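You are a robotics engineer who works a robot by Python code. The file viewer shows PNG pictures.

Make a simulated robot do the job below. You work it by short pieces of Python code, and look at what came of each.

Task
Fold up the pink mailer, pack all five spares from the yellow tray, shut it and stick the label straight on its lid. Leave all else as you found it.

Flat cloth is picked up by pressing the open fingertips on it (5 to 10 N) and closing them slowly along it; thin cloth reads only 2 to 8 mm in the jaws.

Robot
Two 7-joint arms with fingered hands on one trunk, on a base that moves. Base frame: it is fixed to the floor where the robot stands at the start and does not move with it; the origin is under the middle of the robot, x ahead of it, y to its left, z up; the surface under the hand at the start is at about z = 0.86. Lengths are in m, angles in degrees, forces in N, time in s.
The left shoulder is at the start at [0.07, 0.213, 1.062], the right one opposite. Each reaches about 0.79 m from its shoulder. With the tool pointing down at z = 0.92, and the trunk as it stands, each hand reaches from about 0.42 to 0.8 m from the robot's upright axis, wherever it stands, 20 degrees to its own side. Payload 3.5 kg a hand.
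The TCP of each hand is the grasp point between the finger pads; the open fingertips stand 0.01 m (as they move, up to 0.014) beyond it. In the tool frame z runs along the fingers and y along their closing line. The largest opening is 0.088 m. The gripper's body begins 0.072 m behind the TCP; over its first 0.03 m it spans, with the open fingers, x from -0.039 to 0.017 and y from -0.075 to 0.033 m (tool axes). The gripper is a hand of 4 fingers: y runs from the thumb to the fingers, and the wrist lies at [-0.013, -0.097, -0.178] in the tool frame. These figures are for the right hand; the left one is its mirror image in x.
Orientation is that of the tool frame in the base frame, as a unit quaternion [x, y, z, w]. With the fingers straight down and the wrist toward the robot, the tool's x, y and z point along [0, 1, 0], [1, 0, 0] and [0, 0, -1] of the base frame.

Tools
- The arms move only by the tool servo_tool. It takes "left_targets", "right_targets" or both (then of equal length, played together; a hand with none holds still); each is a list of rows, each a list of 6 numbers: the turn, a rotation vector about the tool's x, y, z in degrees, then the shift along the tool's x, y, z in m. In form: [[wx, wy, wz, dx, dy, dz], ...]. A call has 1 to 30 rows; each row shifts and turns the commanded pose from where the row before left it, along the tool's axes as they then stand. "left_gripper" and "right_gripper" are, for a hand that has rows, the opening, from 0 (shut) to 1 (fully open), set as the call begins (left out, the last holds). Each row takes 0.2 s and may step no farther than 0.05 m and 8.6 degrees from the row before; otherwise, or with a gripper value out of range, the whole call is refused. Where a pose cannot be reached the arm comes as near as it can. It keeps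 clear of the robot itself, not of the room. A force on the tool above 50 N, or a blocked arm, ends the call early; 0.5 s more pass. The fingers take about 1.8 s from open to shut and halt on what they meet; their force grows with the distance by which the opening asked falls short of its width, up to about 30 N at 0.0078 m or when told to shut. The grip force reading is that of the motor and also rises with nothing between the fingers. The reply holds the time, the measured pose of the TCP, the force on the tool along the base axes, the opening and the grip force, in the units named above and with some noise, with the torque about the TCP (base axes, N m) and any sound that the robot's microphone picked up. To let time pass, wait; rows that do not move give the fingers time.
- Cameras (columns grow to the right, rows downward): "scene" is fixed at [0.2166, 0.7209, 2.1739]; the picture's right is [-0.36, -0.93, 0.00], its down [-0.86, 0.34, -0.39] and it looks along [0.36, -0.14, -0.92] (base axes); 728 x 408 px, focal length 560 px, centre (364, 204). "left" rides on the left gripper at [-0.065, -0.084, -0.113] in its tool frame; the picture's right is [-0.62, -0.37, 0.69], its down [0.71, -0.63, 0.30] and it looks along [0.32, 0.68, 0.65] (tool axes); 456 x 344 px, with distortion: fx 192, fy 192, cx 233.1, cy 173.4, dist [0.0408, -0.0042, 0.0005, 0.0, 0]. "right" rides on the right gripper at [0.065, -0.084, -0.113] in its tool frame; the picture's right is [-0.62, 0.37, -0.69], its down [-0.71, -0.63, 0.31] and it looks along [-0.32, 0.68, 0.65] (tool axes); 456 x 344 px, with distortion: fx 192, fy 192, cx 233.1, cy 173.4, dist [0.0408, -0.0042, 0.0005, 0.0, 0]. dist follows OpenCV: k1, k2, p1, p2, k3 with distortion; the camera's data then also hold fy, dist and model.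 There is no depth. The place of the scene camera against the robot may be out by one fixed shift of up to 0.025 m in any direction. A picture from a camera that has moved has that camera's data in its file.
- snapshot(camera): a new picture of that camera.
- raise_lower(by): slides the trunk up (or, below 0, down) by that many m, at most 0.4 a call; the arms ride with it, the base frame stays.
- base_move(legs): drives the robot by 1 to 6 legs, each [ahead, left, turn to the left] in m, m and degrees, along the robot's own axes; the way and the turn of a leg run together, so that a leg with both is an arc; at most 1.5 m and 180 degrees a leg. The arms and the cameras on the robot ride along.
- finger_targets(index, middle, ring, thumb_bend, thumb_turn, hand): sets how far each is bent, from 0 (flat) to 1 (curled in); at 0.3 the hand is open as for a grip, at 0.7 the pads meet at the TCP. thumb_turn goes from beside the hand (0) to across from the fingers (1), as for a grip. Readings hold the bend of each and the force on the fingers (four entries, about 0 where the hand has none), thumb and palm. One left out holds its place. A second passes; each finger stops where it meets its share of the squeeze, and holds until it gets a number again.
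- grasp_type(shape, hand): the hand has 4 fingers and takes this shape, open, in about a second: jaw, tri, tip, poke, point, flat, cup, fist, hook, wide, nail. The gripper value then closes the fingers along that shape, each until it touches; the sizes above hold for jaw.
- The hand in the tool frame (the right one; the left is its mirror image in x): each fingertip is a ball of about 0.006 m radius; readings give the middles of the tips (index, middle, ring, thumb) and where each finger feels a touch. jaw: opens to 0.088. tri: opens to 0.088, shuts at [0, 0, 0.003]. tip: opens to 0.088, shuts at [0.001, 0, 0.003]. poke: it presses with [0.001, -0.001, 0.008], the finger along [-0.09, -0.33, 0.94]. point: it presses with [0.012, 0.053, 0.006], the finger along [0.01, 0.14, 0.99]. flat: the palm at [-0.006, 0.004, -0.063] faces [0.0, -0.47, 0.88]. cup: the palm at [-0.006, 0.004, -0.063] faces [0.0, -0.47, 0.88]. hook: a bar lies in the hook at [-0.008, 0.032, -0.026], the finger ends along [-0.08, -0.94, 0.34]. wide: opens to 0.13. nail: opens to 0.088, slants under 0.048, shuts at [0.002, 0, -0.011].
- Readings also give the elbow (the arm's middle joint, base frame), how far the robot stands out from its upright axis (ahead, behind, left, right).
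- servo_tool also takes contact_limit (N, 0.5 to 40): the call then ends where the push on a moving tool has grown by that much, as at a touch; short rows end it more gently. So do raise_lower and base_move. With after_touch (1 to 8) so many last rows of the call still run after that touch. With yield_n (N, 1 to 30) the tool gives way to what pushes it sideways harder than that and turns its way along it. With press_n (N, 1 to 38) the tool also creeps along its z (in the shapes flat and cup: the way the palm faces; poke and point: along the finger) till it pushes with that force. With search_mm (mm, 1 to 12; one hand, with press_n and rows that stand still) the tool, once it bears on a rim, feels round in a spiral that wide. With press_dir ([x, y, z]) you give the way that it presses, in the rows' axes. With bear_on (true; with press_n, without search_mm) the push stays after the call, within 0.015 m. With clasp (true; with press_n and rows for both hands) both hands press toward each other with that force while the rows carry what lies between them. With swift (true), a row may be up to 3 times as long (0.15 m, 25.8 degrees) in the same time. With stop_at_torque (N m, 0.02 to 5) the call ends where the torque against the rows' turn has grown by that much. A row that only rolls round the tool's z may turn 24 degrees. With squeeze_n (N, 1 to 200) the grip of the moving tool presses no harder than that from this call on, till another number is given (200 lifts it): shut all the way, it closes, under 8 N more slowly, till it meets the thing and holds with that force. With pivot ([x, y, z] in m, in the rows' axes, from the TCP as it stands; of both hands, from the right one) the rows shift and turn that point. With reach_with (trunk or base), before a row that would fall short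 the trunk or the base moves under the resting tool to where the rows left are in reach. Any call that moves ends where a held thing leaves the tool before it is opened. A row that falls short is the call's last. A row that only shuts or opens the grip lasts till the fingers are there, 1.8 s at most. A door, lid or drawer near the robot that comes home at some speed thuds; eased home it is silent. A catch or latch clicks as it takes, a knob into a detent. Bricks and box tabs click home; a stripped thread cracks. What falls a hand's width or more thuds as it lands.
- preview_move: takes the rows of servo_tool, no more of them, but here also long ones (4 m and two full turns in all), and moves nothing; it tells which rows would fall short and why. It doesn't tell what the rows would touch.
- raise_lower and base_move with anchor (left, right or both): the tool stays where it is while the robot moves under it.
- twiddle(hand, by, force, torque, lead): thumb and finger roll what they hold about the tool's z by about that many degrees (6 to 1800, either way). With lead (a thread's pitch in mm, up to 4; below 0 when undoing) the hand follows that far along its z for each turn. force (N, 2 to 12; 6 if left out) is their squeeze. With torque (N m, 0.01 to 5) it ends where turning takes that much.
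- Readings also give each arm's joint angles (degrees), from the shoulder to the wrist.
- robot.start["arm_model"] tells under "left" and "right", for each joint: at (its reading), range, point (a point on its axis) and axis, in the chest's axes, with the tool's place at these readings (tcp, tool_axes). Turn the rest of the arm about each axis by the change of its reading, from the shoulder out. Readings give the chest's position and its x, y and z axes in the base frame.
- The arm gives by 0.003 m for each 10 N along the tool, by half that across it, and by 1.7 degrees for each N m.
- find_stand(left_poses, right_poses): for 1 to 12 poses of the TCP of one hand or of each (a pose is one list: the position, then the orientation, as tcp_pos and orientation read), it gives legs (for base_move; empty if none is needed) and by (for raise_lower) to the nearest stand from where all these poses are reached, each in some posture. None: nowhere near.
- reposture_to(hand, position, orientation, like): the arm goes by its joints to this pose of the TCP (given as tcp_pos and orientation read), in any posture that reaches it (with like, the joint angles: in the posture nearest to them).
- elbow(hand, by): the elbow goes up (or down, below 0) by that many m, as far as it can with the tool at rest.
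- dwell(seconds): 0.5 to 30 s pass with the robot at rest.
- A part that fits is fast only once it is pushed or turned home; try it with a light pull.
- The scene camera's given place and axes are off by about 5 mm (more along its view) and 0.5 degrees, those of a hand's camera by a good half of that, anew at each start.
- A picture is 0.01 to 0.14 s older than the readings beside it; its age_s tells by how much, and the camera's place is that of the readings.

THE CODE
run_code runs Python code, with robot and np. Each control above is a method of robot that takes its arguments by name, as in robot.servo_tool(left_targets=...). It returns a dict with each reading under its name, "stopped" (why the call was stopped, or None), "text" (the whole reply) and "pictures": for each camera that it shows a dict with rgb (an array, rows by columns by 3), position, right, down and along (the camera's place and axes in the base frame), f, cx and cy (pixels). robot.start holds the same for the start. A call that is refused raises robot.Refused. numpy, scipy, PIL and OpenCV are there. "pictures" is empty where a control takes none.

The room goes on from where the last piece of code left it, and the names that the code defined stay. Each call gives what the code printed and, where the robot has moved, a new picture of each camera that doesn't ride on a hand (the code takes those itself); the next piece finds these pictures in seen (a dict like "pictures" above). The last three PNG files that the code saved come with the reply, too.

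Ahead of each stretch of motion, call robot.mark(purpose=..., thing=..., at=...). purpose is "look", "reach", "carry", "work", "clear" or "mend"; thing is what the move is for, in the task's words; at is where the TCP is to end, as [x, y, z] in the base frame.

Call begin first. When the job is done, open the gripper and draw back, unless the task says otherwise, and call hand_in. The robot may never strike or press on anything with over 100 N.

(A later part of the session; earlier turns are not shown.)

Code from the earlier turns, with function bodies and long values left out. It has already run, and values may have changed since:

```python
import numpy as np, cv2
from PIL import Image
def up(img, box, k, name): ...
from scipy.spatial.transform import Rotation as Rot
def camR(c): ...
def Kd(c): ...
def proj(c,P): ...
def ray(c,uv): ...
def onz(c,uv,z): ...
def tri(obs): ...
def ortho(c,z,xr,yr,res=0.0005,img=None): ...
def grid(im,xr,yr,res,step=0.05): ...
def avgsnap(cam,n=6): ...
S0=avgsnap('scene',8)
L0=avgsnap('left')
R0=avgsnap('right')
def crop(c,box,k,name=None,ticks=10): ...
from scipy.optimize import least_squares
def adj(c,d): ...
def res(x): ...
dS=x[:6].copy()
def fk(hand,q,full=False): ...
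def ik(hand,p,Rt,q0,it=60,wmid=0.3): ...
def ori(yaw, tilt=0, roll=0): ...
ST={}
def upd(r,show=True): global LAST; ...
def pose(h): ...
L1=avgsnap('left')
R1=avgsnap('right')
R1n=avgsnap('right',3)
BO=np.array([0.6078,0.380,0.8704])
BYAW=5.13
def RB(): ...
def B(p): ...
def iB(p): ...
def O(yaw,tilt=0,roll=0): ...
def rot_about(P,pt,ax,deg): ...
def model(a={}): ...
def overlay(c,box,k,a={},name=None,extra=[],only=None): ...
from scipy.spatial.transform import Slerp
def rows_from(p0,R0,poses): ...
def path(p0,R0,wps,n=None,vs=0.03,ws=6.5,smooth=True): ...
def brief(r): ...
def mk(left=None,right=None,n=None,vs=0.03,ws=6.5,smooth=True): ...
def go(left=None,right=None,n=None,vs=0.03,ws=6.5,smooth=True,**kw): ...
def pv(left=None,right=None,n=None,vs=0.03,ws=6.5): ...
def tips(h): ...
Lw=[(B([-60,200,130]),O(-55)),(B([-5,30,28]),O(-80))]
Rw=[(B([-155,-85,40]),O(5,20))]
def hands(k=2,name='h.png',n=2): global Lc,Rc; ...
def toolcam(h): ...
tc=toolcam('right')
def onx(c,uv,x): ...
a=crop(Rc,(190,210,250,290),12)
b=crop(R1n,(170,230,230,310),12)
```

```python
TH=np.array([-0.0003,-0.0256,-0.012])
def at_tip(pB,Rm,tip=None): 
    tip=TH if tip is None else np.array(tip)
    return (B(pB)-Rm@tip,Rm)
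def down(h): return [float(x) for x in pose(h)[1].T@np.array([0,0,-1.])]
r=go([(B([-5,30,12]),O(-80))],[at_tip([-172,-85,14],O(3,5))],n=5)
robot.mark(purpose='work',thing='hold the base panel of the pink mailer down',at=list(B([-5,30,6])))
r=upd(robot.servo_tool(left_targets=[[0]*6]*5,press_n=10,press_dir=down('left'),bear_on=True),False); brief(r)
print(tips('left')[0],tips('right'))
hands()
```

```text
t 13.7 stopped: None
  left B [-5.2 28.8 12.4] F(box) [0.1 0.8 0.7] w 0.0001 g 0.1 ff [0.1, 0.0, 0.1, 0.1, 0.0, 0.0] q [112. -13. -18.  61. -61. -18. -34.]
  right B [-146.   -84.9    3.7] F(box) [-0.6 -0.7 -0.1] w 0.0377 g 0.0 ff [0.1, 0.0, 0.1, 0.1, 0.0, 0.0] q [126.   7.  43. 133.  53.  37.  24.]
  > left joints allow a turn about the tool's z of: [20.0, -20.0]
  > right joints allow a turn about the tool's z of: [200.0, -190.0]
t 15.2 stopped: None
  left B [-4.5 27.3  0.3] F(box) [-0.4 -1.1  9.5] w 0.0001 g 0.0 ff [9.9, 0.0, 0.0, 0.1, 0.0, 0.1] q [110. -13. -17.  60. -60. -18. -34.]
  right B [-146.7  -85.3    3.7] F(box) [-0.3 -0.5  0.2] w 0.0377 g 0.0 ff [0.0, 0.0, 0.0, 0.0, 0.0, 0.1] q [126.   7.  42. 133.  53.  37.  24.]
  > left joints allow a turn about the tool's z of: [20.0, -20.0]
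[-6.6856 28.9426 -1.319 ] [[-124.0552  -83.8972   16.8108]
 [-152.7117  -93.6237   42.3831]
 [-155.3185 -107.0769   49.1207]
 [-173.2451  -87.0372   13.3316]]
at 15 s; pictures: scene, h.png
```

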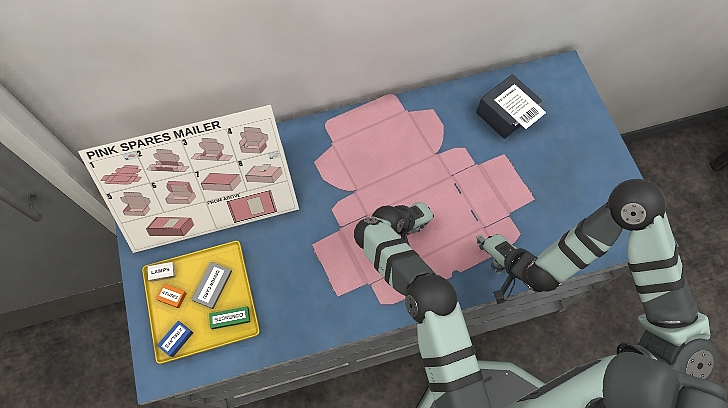

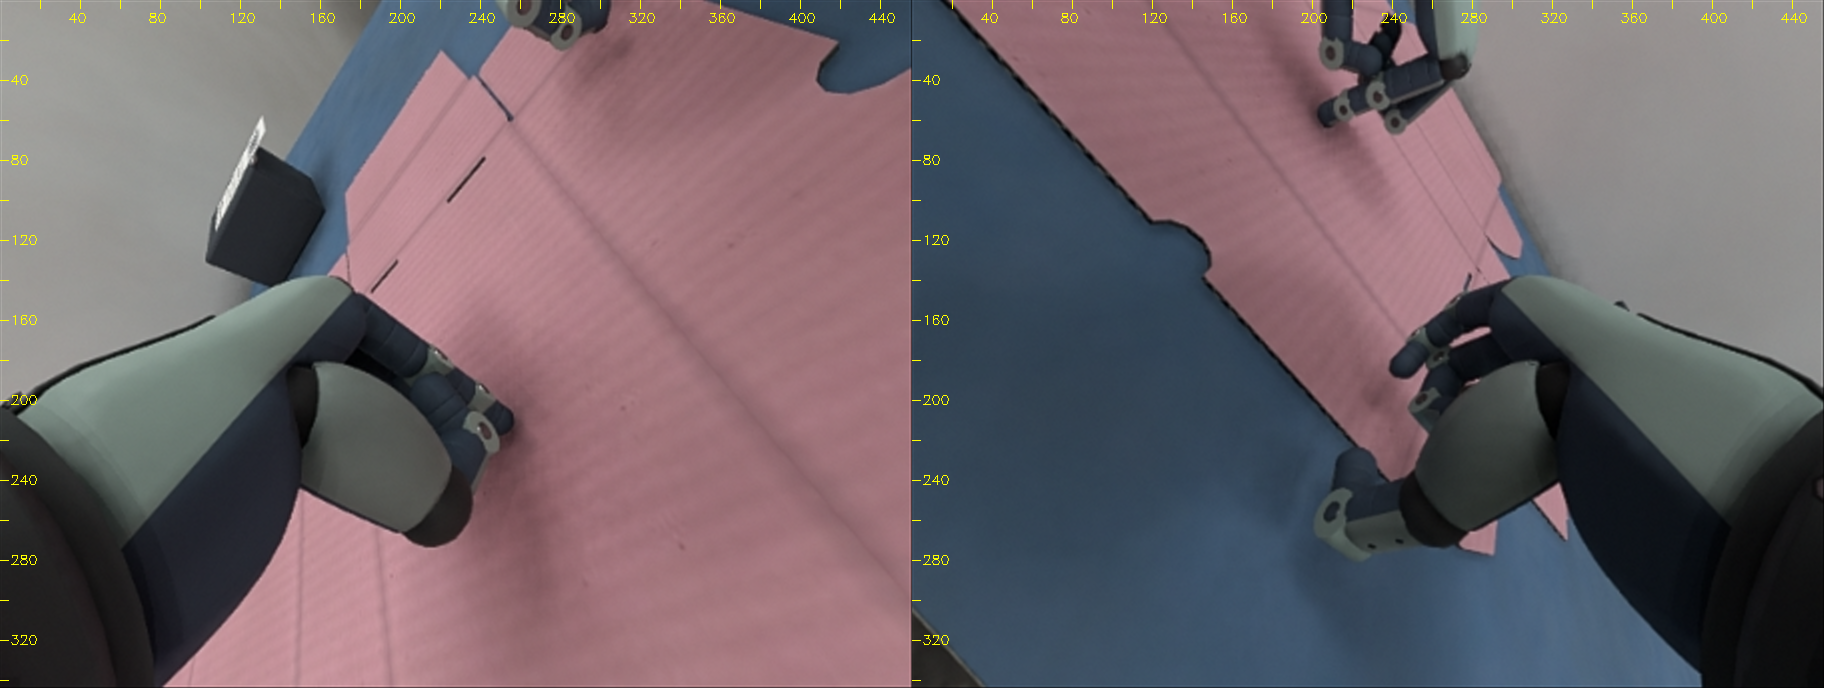

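```python
BO=np.array([0.6078,0.380,0.8645])
robot.mark(purpose='work',thing='fold up the front wall of the pink mailer',at=list(B([-40,-85,55])))
r=go(right=[at_tip([-171,-85,8],O(3,5))],n=2)
r=upd(robot.servo_tool(right_targets=[[0]*6]*3,press_n=3,press_dir=down('right')),False); brief(r)
print(tips('left')[0],tips('right'))
hands()
overlay(Rc,(100,60,330,300),6,name='b.png'); overlay(Lc,(160,0,456,200),5,name='a.png')
```

```text
t 16.8 stopped: None
  left B [-4.7 27.8  6.5] F(box) [ 0.4 -0.6 11.1] w 0.0001 g 0.1 ff [10.9, 0.0, 0.1, 0.0, 0.1, 0.0] q [110. -13. -17.  60. -60. -18. -34.]
  right B [-142.2  -82.3   -2.5] F(box) [0.8 0.  0.5] w 0.0377 g 0.1 ff [0.0, 0.0, 0.0, 0.0, 0.1, 0.1] q [124.   6.  42. 131.  52.  38.  23.]
  > right joints allow a turn about the tool's z of: [210.0, -190.0]
t 18.0 stopped: None
  left B [-6.6 29.3  6.4] F(box) [-0.6  2.  10.5] w 0.0001 g 0.0 ff [10.0, 0.0, 0.1, 0.0, 0.0, 0.0] q [110. -13. -17.  60. -60. -18. -34.]
  right B [-142.8  -80.7   -6.1] F(box) [-0.8 -0.  -0.3] w 0.0377 g 0.0 ff [0.0, 0.1, 0.0, 0.0, 0.0, 0.0] q [123.   6.  41. 130.  52.  39.  23.]
  > right joints allow a turn about the tool's z of: [210.0, -190.0]
[-9.6486 30.4837  3.7828] [[-120.1213  -79.196     7.0056]
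 [-148.7777  -88.8466   32.6067]
 [-151.3859 -102.2804   39.3824]
 [-169.3118  -82.3396    3.5377]]
at 18 s; pictures: scene, h.png, b.png, a.png
```

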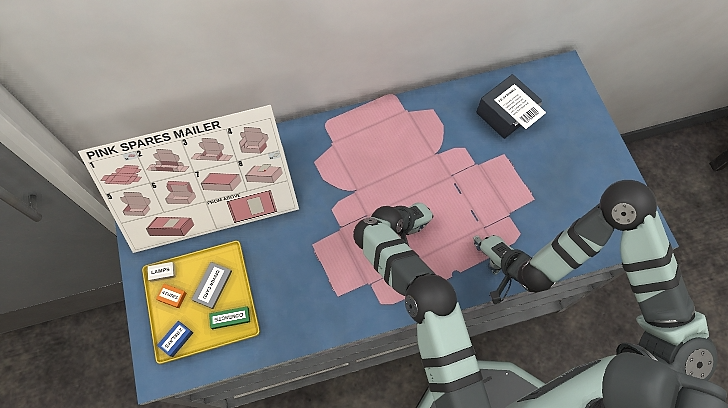

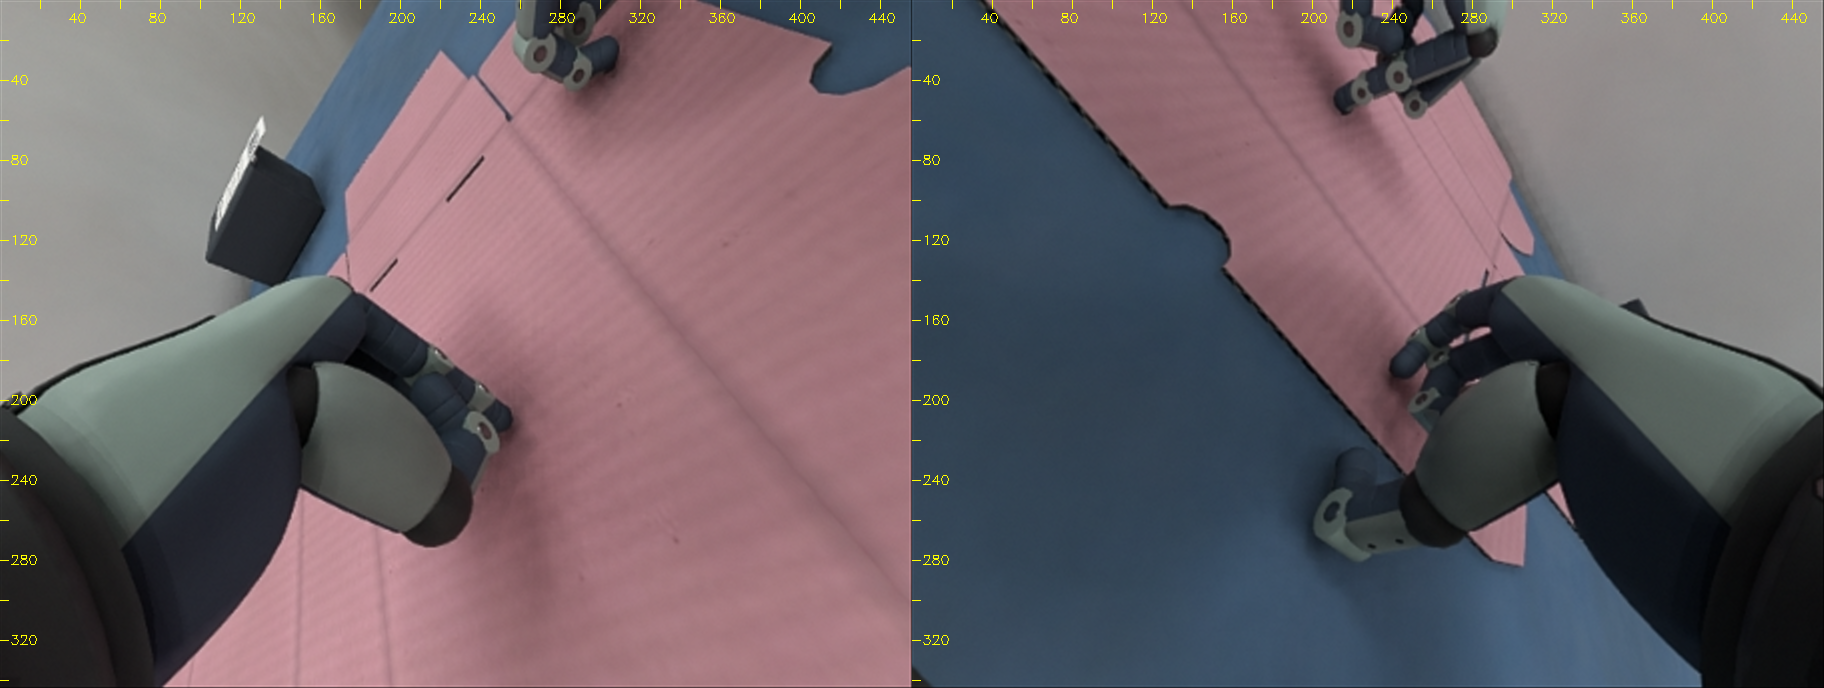

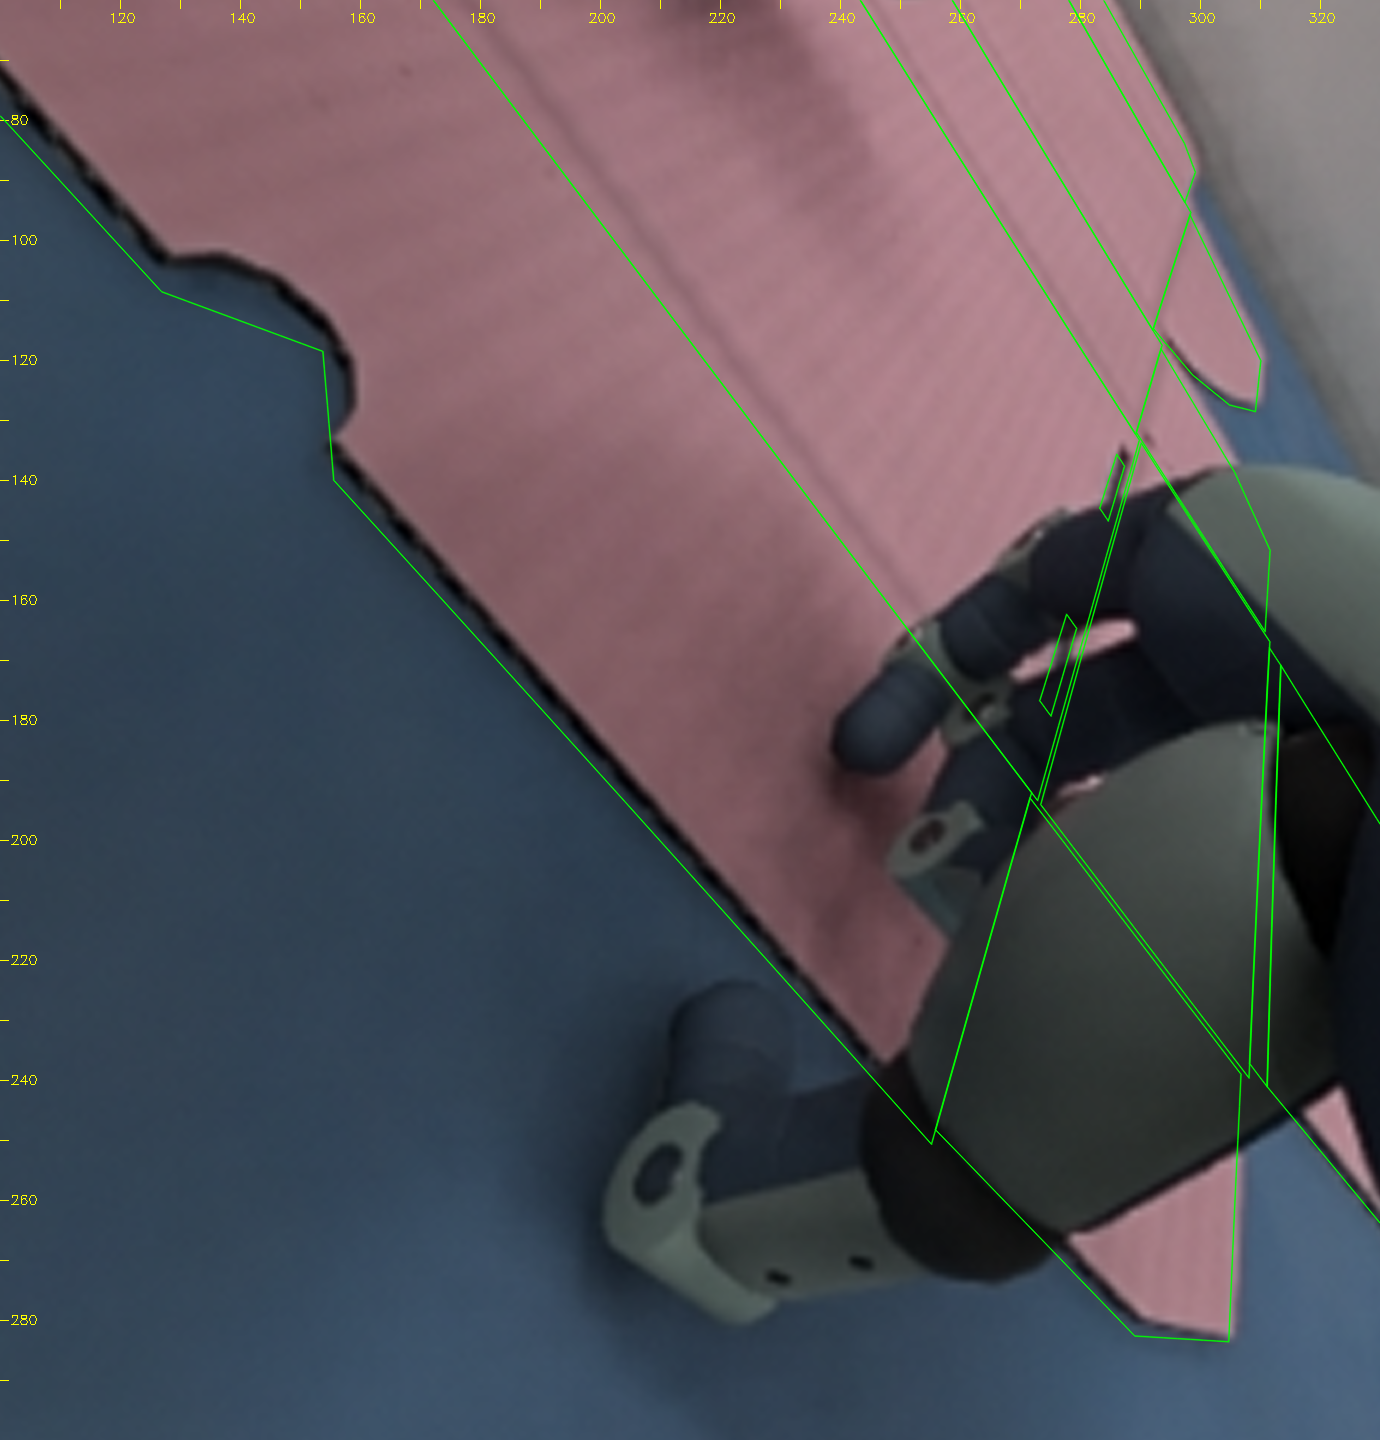

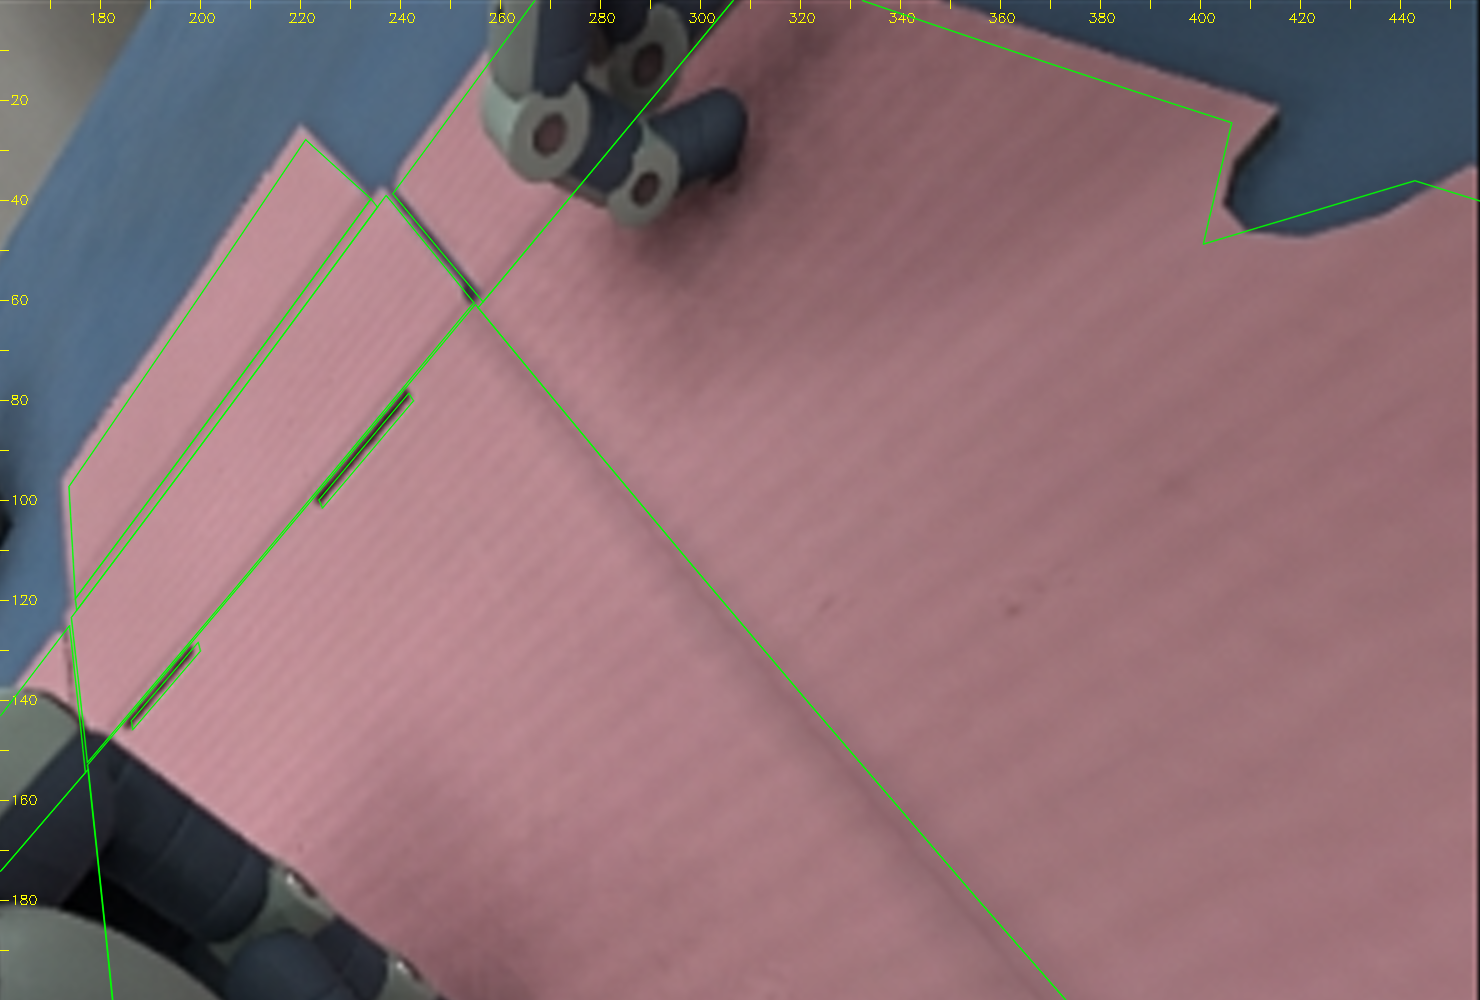

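```python
print(ST['robot x, y, heading'],ST['chest position'])
def rel(h,steps):
    # steps: list of (shift in box axes mm, rotvec in box axes deg)
    p,Rm=pose(h); out=[]; q,Q=p,Rm
    for st in steps:
        d=st[0] if isinstance(st,tuple) else st; w=st[1] if isinstance(st,tuple) else [0,0,0]
        q=q+RB()@np.array(d,float)/1000; Q=Rot.from_rotvec(RB()@np.radians(w)).as_matrix()@Q; out.append((q,Q))
    return rows_from(p,Rm,out)
def sv(**kw):
    r=upd(robot.servo_tool(**kw),False); brief(r); return r
r=sv(right_targets=rel('right',[[0,0,0]]*3+[[2,0,0]]*7+[[0,0,0]]*2),press_n=3,press_dir=down('right'))
print(ST['robot x, y, heading'],ST['chest position'])
print(tips('right'))
hands(); crop(Rc,(170,170,300,300),9,'b.png')
```

```text
[0.0269, 0.3317, 5.1] [0.0332, 0.333, 1.1328]
t 20.8 stopped: None
  left B [-6.1 30.6  7.5] F(box) [-1.2  4.4 10.7] w 0.0001 g 0.0 ff [10.6, 0.0, 0.0, 0.0, 0.1, 0.0] q [110. -13. -18.  60. -60. -18. -34.]
  right B [-128.6  -82.9   -6.8] F(box) [-1.2  0.1  2.7] w 0.0375 g 0.0 ff [0.0, 0.0, 0.1, 0.0, 2.8, 0.0] q [122.   7.  41. 128.  49.  38.  18.]
  > right joints allow a turn about the tool's z of: [210.0, -190.0]
[0.0269, 0.3317, 5.1] [0.0316, 0.3333, 1.1317]
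[[-105.9499  -81.488     6.2762]
 [-134.5702  -91.1773   31.9031]
 [-137.1681 -104.621    38.6631]
 [-154.9963  -82.818     3.4926]]
at 21 s; pictures: scene, h.png, b.png
```

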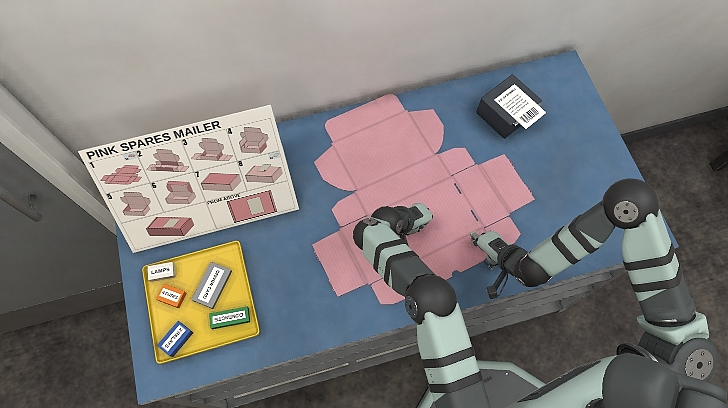

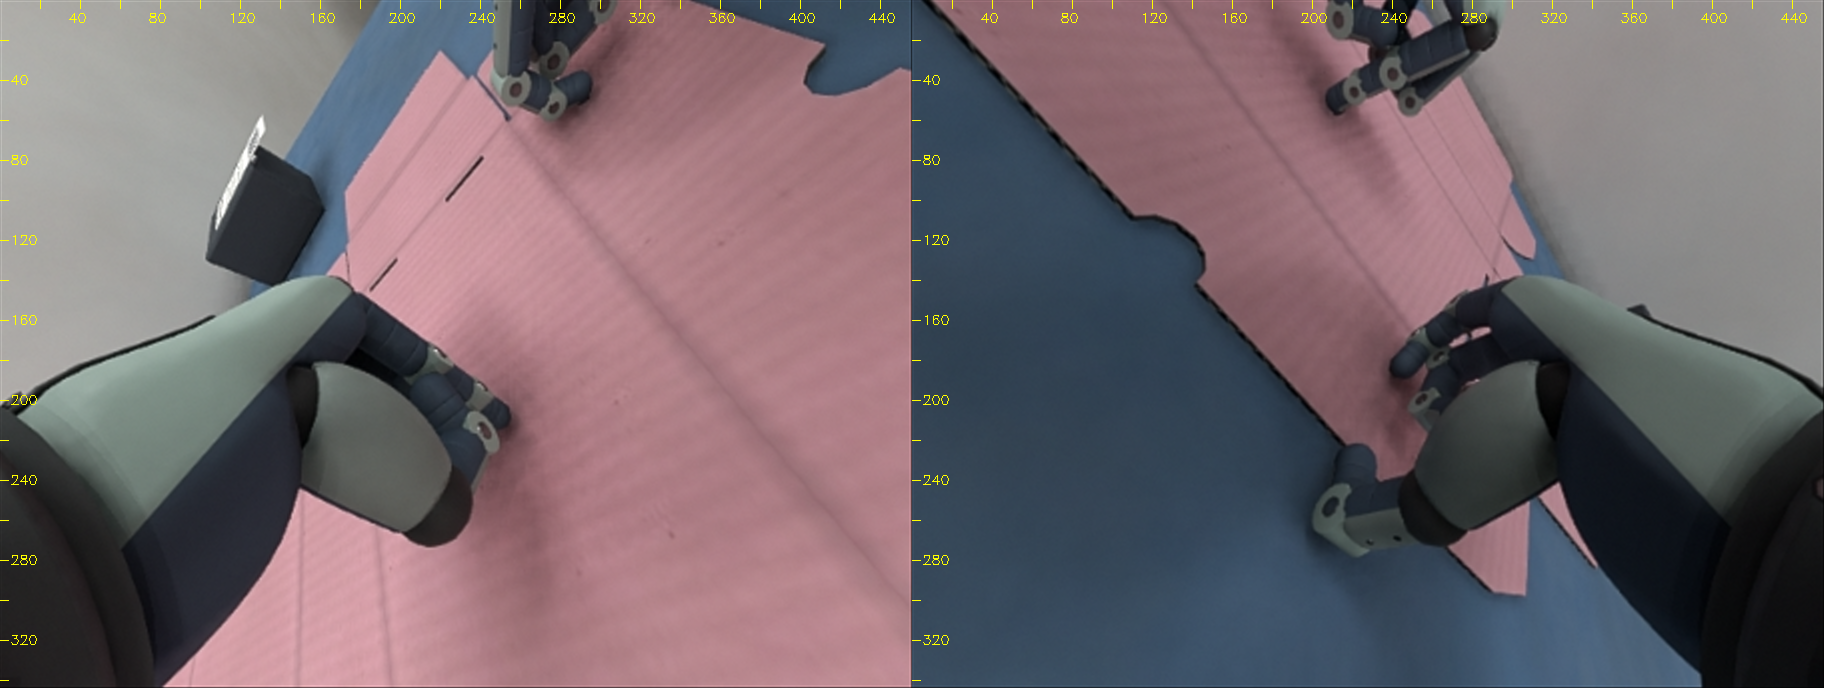

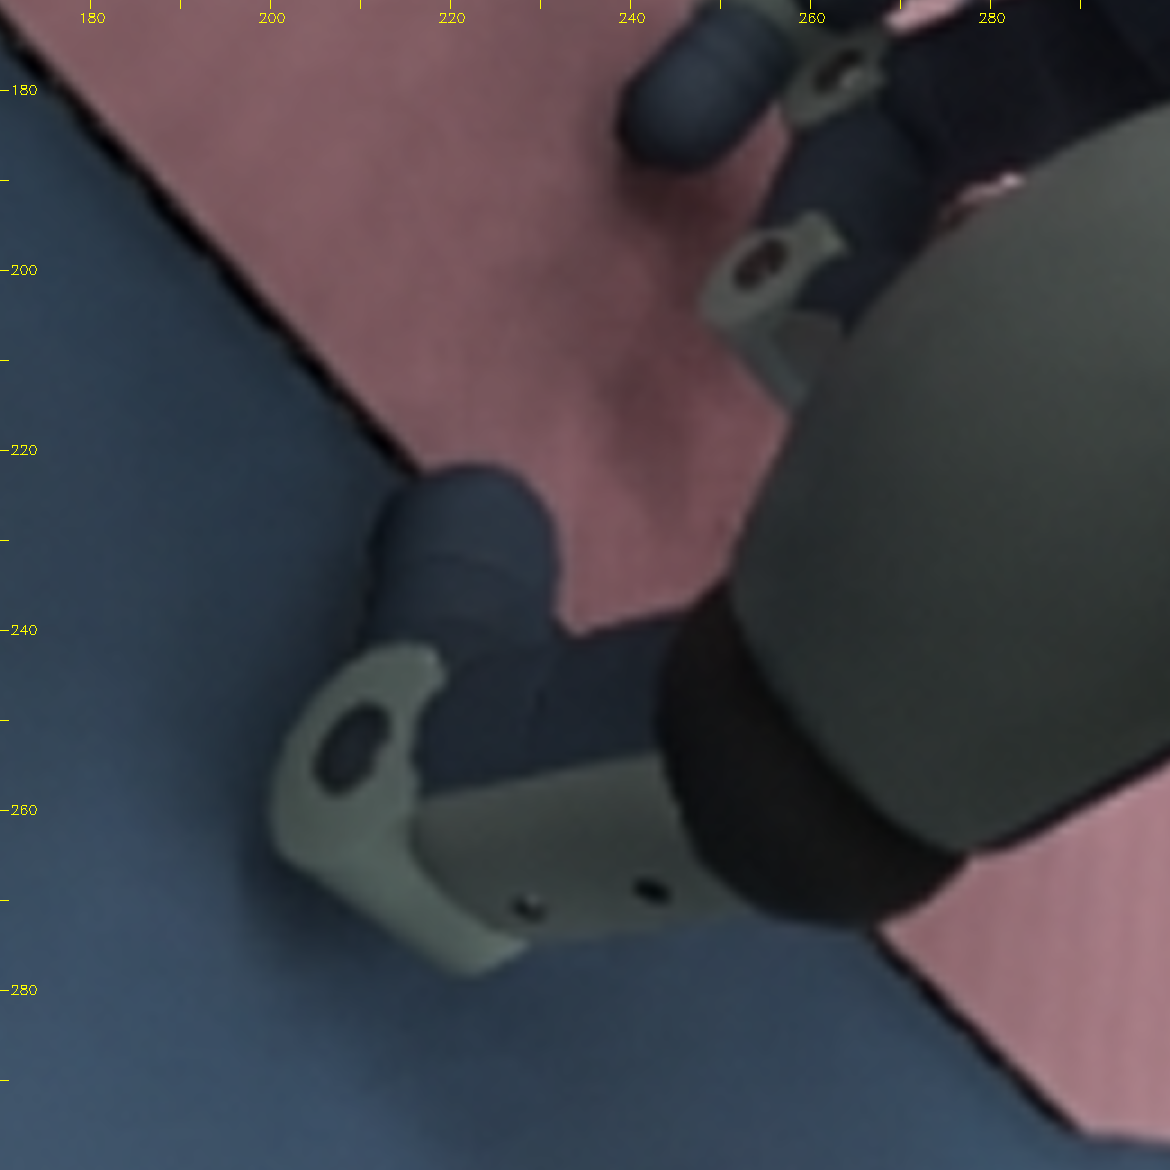

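```python
r=sv(right_targets=rel('right',[[1.25,0,0]]*4+[[0,0,0]]*2),press_n=3,press_dir=down('right'))
print(tips('right'))
hands(); crop(Rc,(170,170,300,300),9,'b.png')
```

```text
t 22.5 stopped: None
  left B [-6.1 30.7  7.7] F(box) [-1.4  3.3 11.1] w 0.0001 g 0.0 ff [11.2, 0.0, 0.0, 0.0, 0.0, 0.0] q [110. -13. -17.  59. -60. -18. -34.]
  right B [-127.4  -80.9   -6.9] F(box) [-5.9  0.6  2.6] w 0.0386 g 0.0 ff [0.0, 0.0, 0.1, 0.1, 6.9, 0.0] q [122.   7.  40. 127.  48.  37.  17.]
  > right joints allow a turn about the tool's z of: [210.0, -190.0]
[[-104.7851  -79.5026    6.2108]
 [-133.4416  -89.2291   31.7831]
 [-136.0484 -102.6823   38.5207]
 [-154.7279  -81.2813    2.4678]]
at 23 s; pictures: scene, h.png, b.png
```

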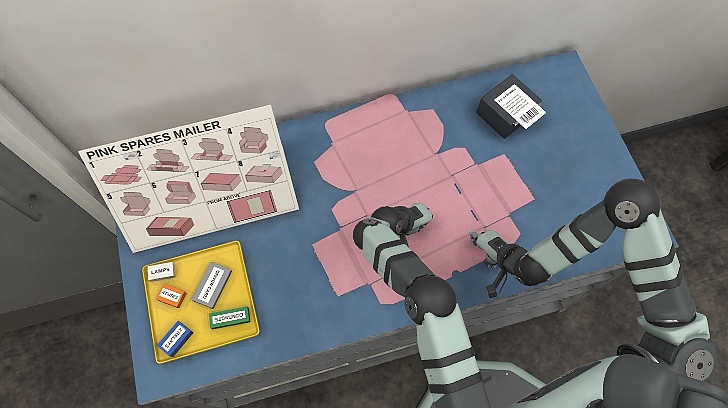

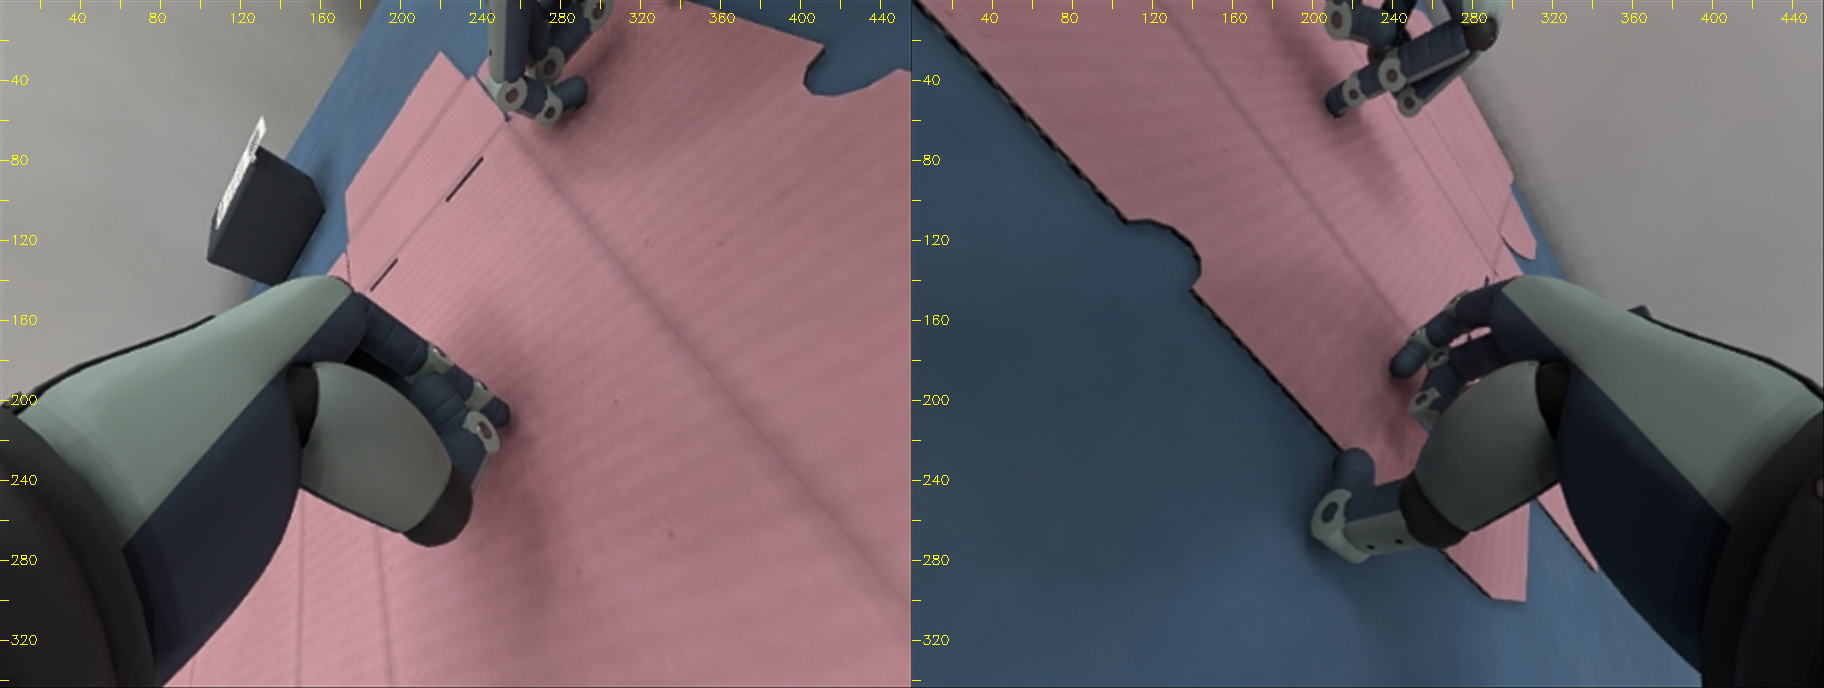

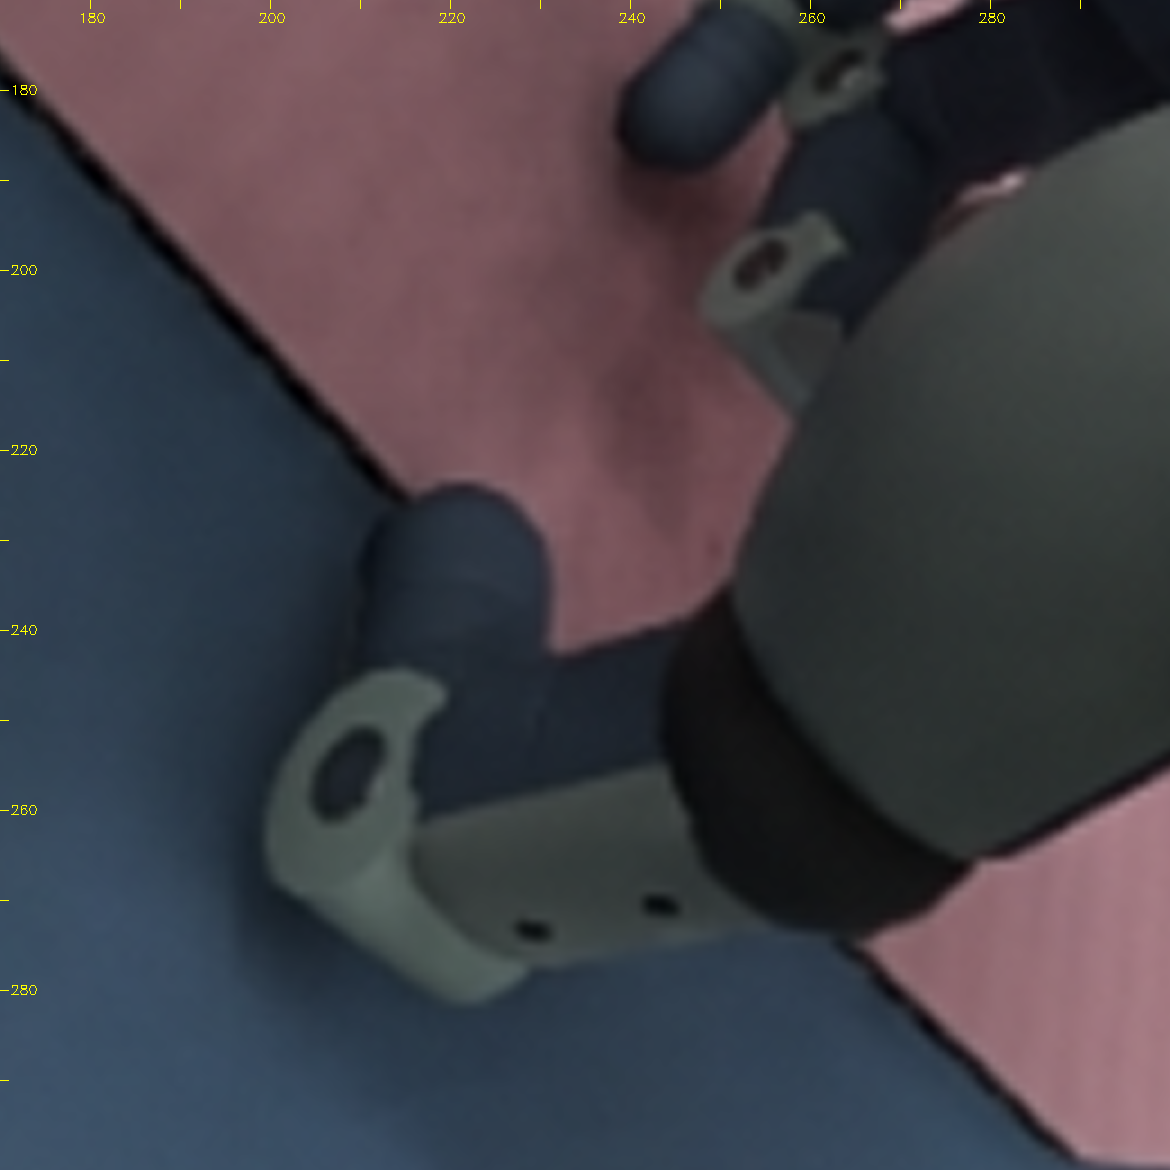

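```python
r=sv(right_targets=rel('right',[[0.1,0,2],[0.2,0,3],[0.4,0,4],[0.8,0,5],[0,0,0],[0,0,0]]))
print(tips('right'))
hands(); crop(Rc,(170,170,300,300),9,'b.png')
```

```text
t 24.2 stopped: None
  left B [-5.4 29.   8.3] F(box) [0.9 1.  9.1] w 0.0001 g 0.1 ff [9.6, 0.0, 0.1, 0.1, 0.0, 0.0] q [110. -13. -17.  60. -60. -18. -34.]
  right B [-122.7  -81.9    6.1] F(box) [ 0.2 -0.1 -0.1] w 0.0375 g 0.1 ff [0.0, 0.0, 0.0, 0.0, 0.0, 0.0] q [125.   8.  41. 128.  48.  35.  16.]
  > right joints allow a turn about the tool's z of: [210.0, -190.0]
[[-100.049   -80.4298   19.2108]
 [-128.7055  -90.1563   44.7831]
 [-131.3123 -103.6095   51.5207]
 [-148.8763  -82.0478   16.3732]]
at 24 s; pictures: scene, h.png, b.png
```

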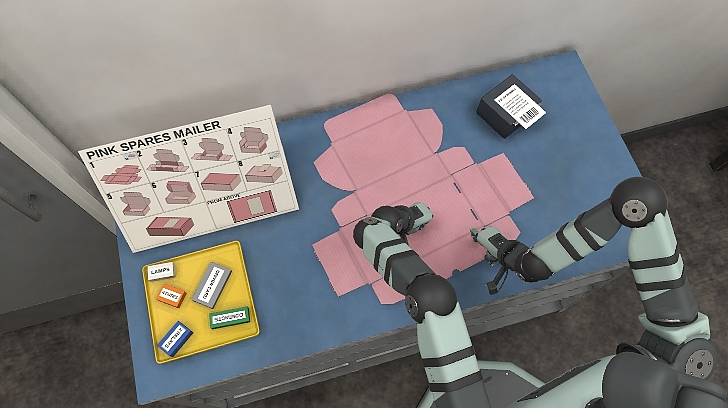

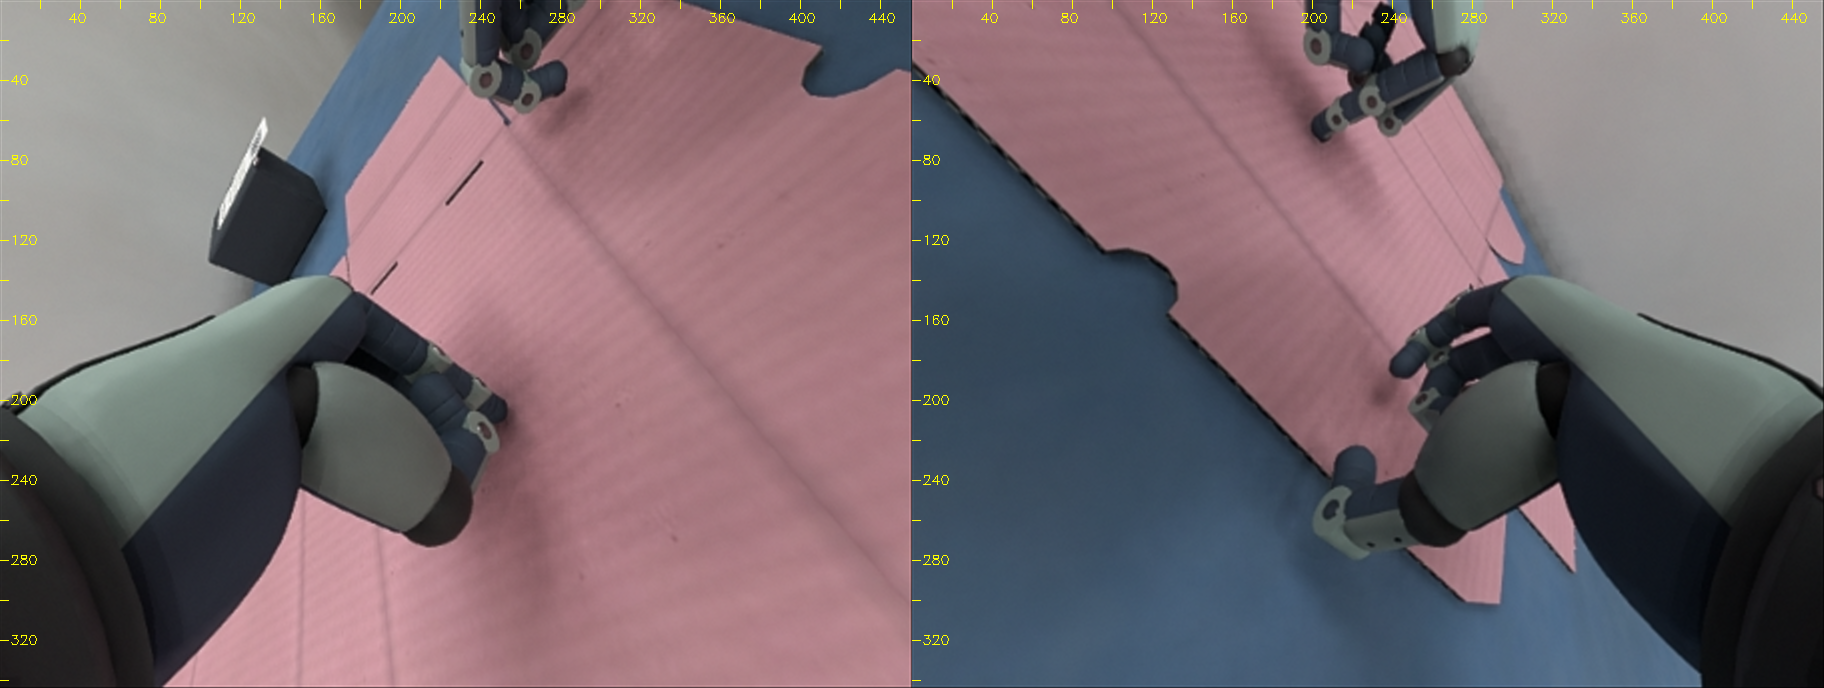

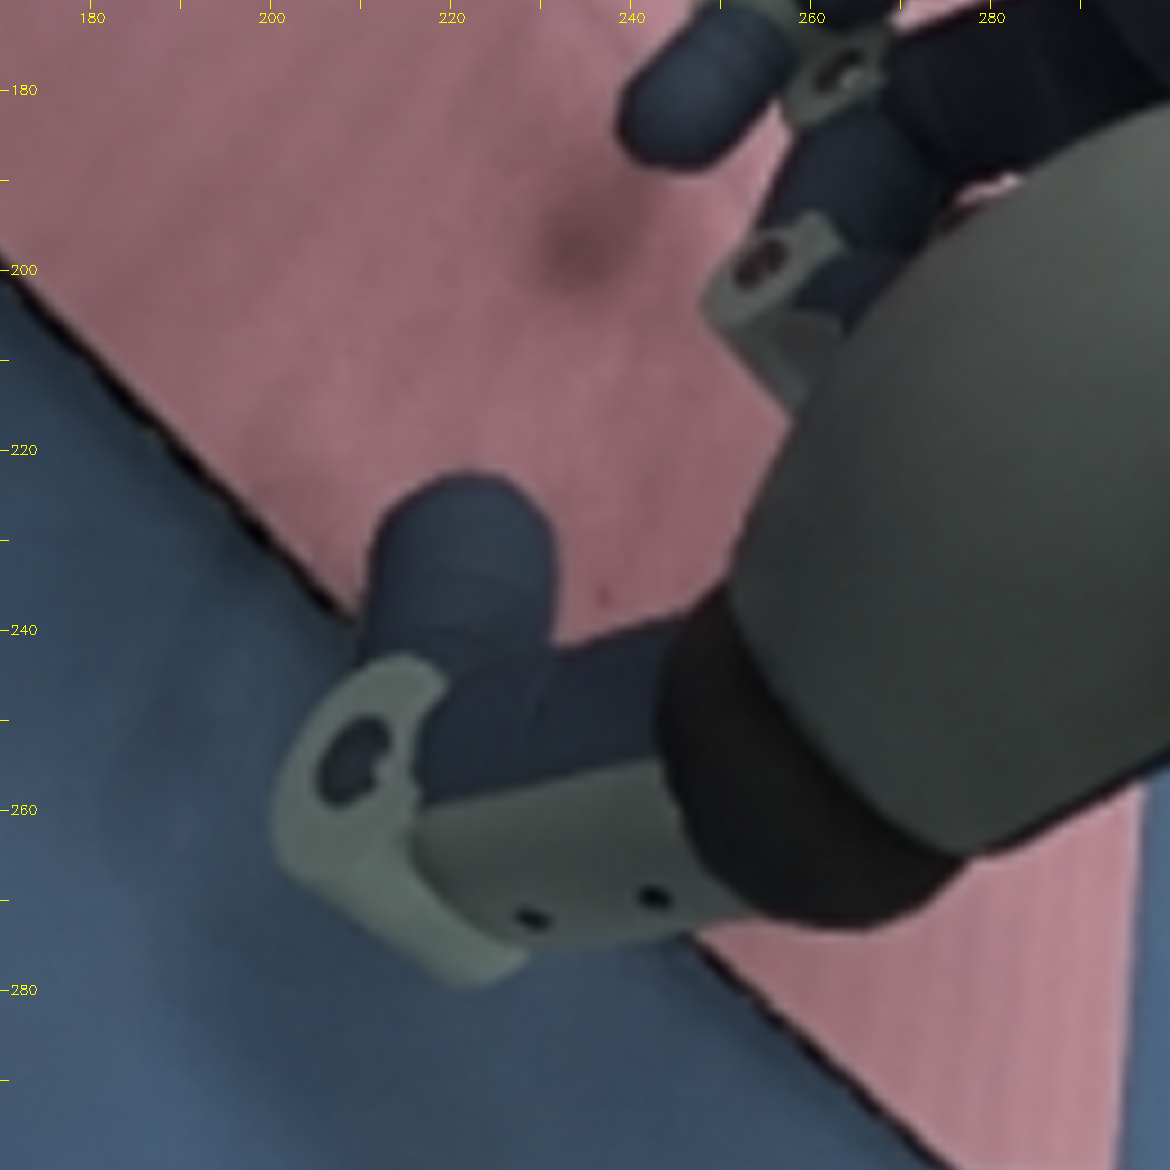

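```python
tc=toolcam('right'); tc['position']=np.array([0.065,-0.084,-0.113])
def fitcyl(face,far,ctrpx,tip):
    def r(x):
        c=x[:3]/1000; a=np.array([1,x[3],x[4]]); a/=np.linalg.norm(a); Rr=x[5]/1000; hl=x[6]/1000; out=[]
        for pts,sg in ((face,1),(far,-1)):
            for uv in pts:
                v=ray(tc,uv)[0]; o=tc['position']; cc=c+sg*hl*a; q=o+v*((cc-o)@a)/(v@a); out.append((np.linalg.norm(q-cc)-Rr)*1000/0.3)
        out+=list((proj(tc,c+(hl+0.0003)*a)[0]-ctrpx)/0.4)
        out.append((np.array(tip)-c)@a*1000/0.2)
        return out
    o=least_squares(r,[0,-46,-18,0,0,8,7]); x=o.x; a=np.array([1,x[3],x[4]]); a/=np.linalg.norm(a)
    d=np.array(tip)*1000-x[:3]
    print('centre',x[:3],'axis',a,'R',x[5],'hl',x[6],'link',d,np.linalg.norm(d),'rms',np.sqrt(np.mean(np.square(o.fun))))
    return x[:3],a,d/np.linalg.norm(d)
tipo=np.array([0.0008,-0.0504,0.0006])
c,a,d=fitcyl([(208.75,243.5),(212.7,245.2),(194.75,263.3),(198.75,269.6),(204.2,267.5),(201.7,248.75),(197.5,255)],[(217.5,280.2),(221.7,278.75),(224.6,275.4)],(202.8,256.2),tipo)
bk=np.cross(d,a); bk*=np.sign(-bk[1])
for nm,uv in (('free edge mid',(184,284.7)),('root mid',(190.5,283))):
    v=ray(tc,uv)[0]; o=tc['position']; q=o+v*((tipo-o)@a)/(v@a); print(nm,'along',(q-tipo)@d*1000,'back',(q-tipo)@bk*1000)
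f=[(305,403),(355,420),(180,505),(135,600),(145,670),(210,700),(270,680)]; fr=[(385,838),(450,820),(310,805)]
c,a,d=fitcyl([np.array(p)/12+[190,210] for p in f],[np.array(p)/12+[190,210] for p in fr],(209.5,255.7),TH)
print(np.degrees(np.arctan2(d[1],d[2])))
print(proj(tc,[tipo,TH]))
# board thickness from dark edge band
S2=avgsnap('scene',4)
overlay(adj(S2,dS),(300,85,550,315),5,name='c.png')
crop(R0,(172,255,212,295),28,'a.png'); crop(L0,(260,255,300,295),28,'b.png')
```

```text
centre [  2.1537 -45.735  -19.6763] axis [ 0.9918 -0.1222  0.038 ] R 7.180453390159143 hl 6.493793859243079 link [-1.3537 -4.665  20.2763] 20.84999609644956 rms 0.6441850508362997
free edge mid along 1.5016715520223316 back 7.604465200199986
root mid along -4.836902121861231 back 7.90807484546445
centre [ -2.0212 -43.2271 -18.7123] axis [ 0.9952 -0.0722 -0.0664] R 7.217949702492592 hl 6.510134723262113 link [ 1.7212 17.6271  6.7123] 18.940237183577345 rms 1.0257677103622387
69.15358475306648
[[189.6962 270.5787]
 [221.3016 234.717 ]]
at 24 s; pictures: c.png, a.png, b.png
```

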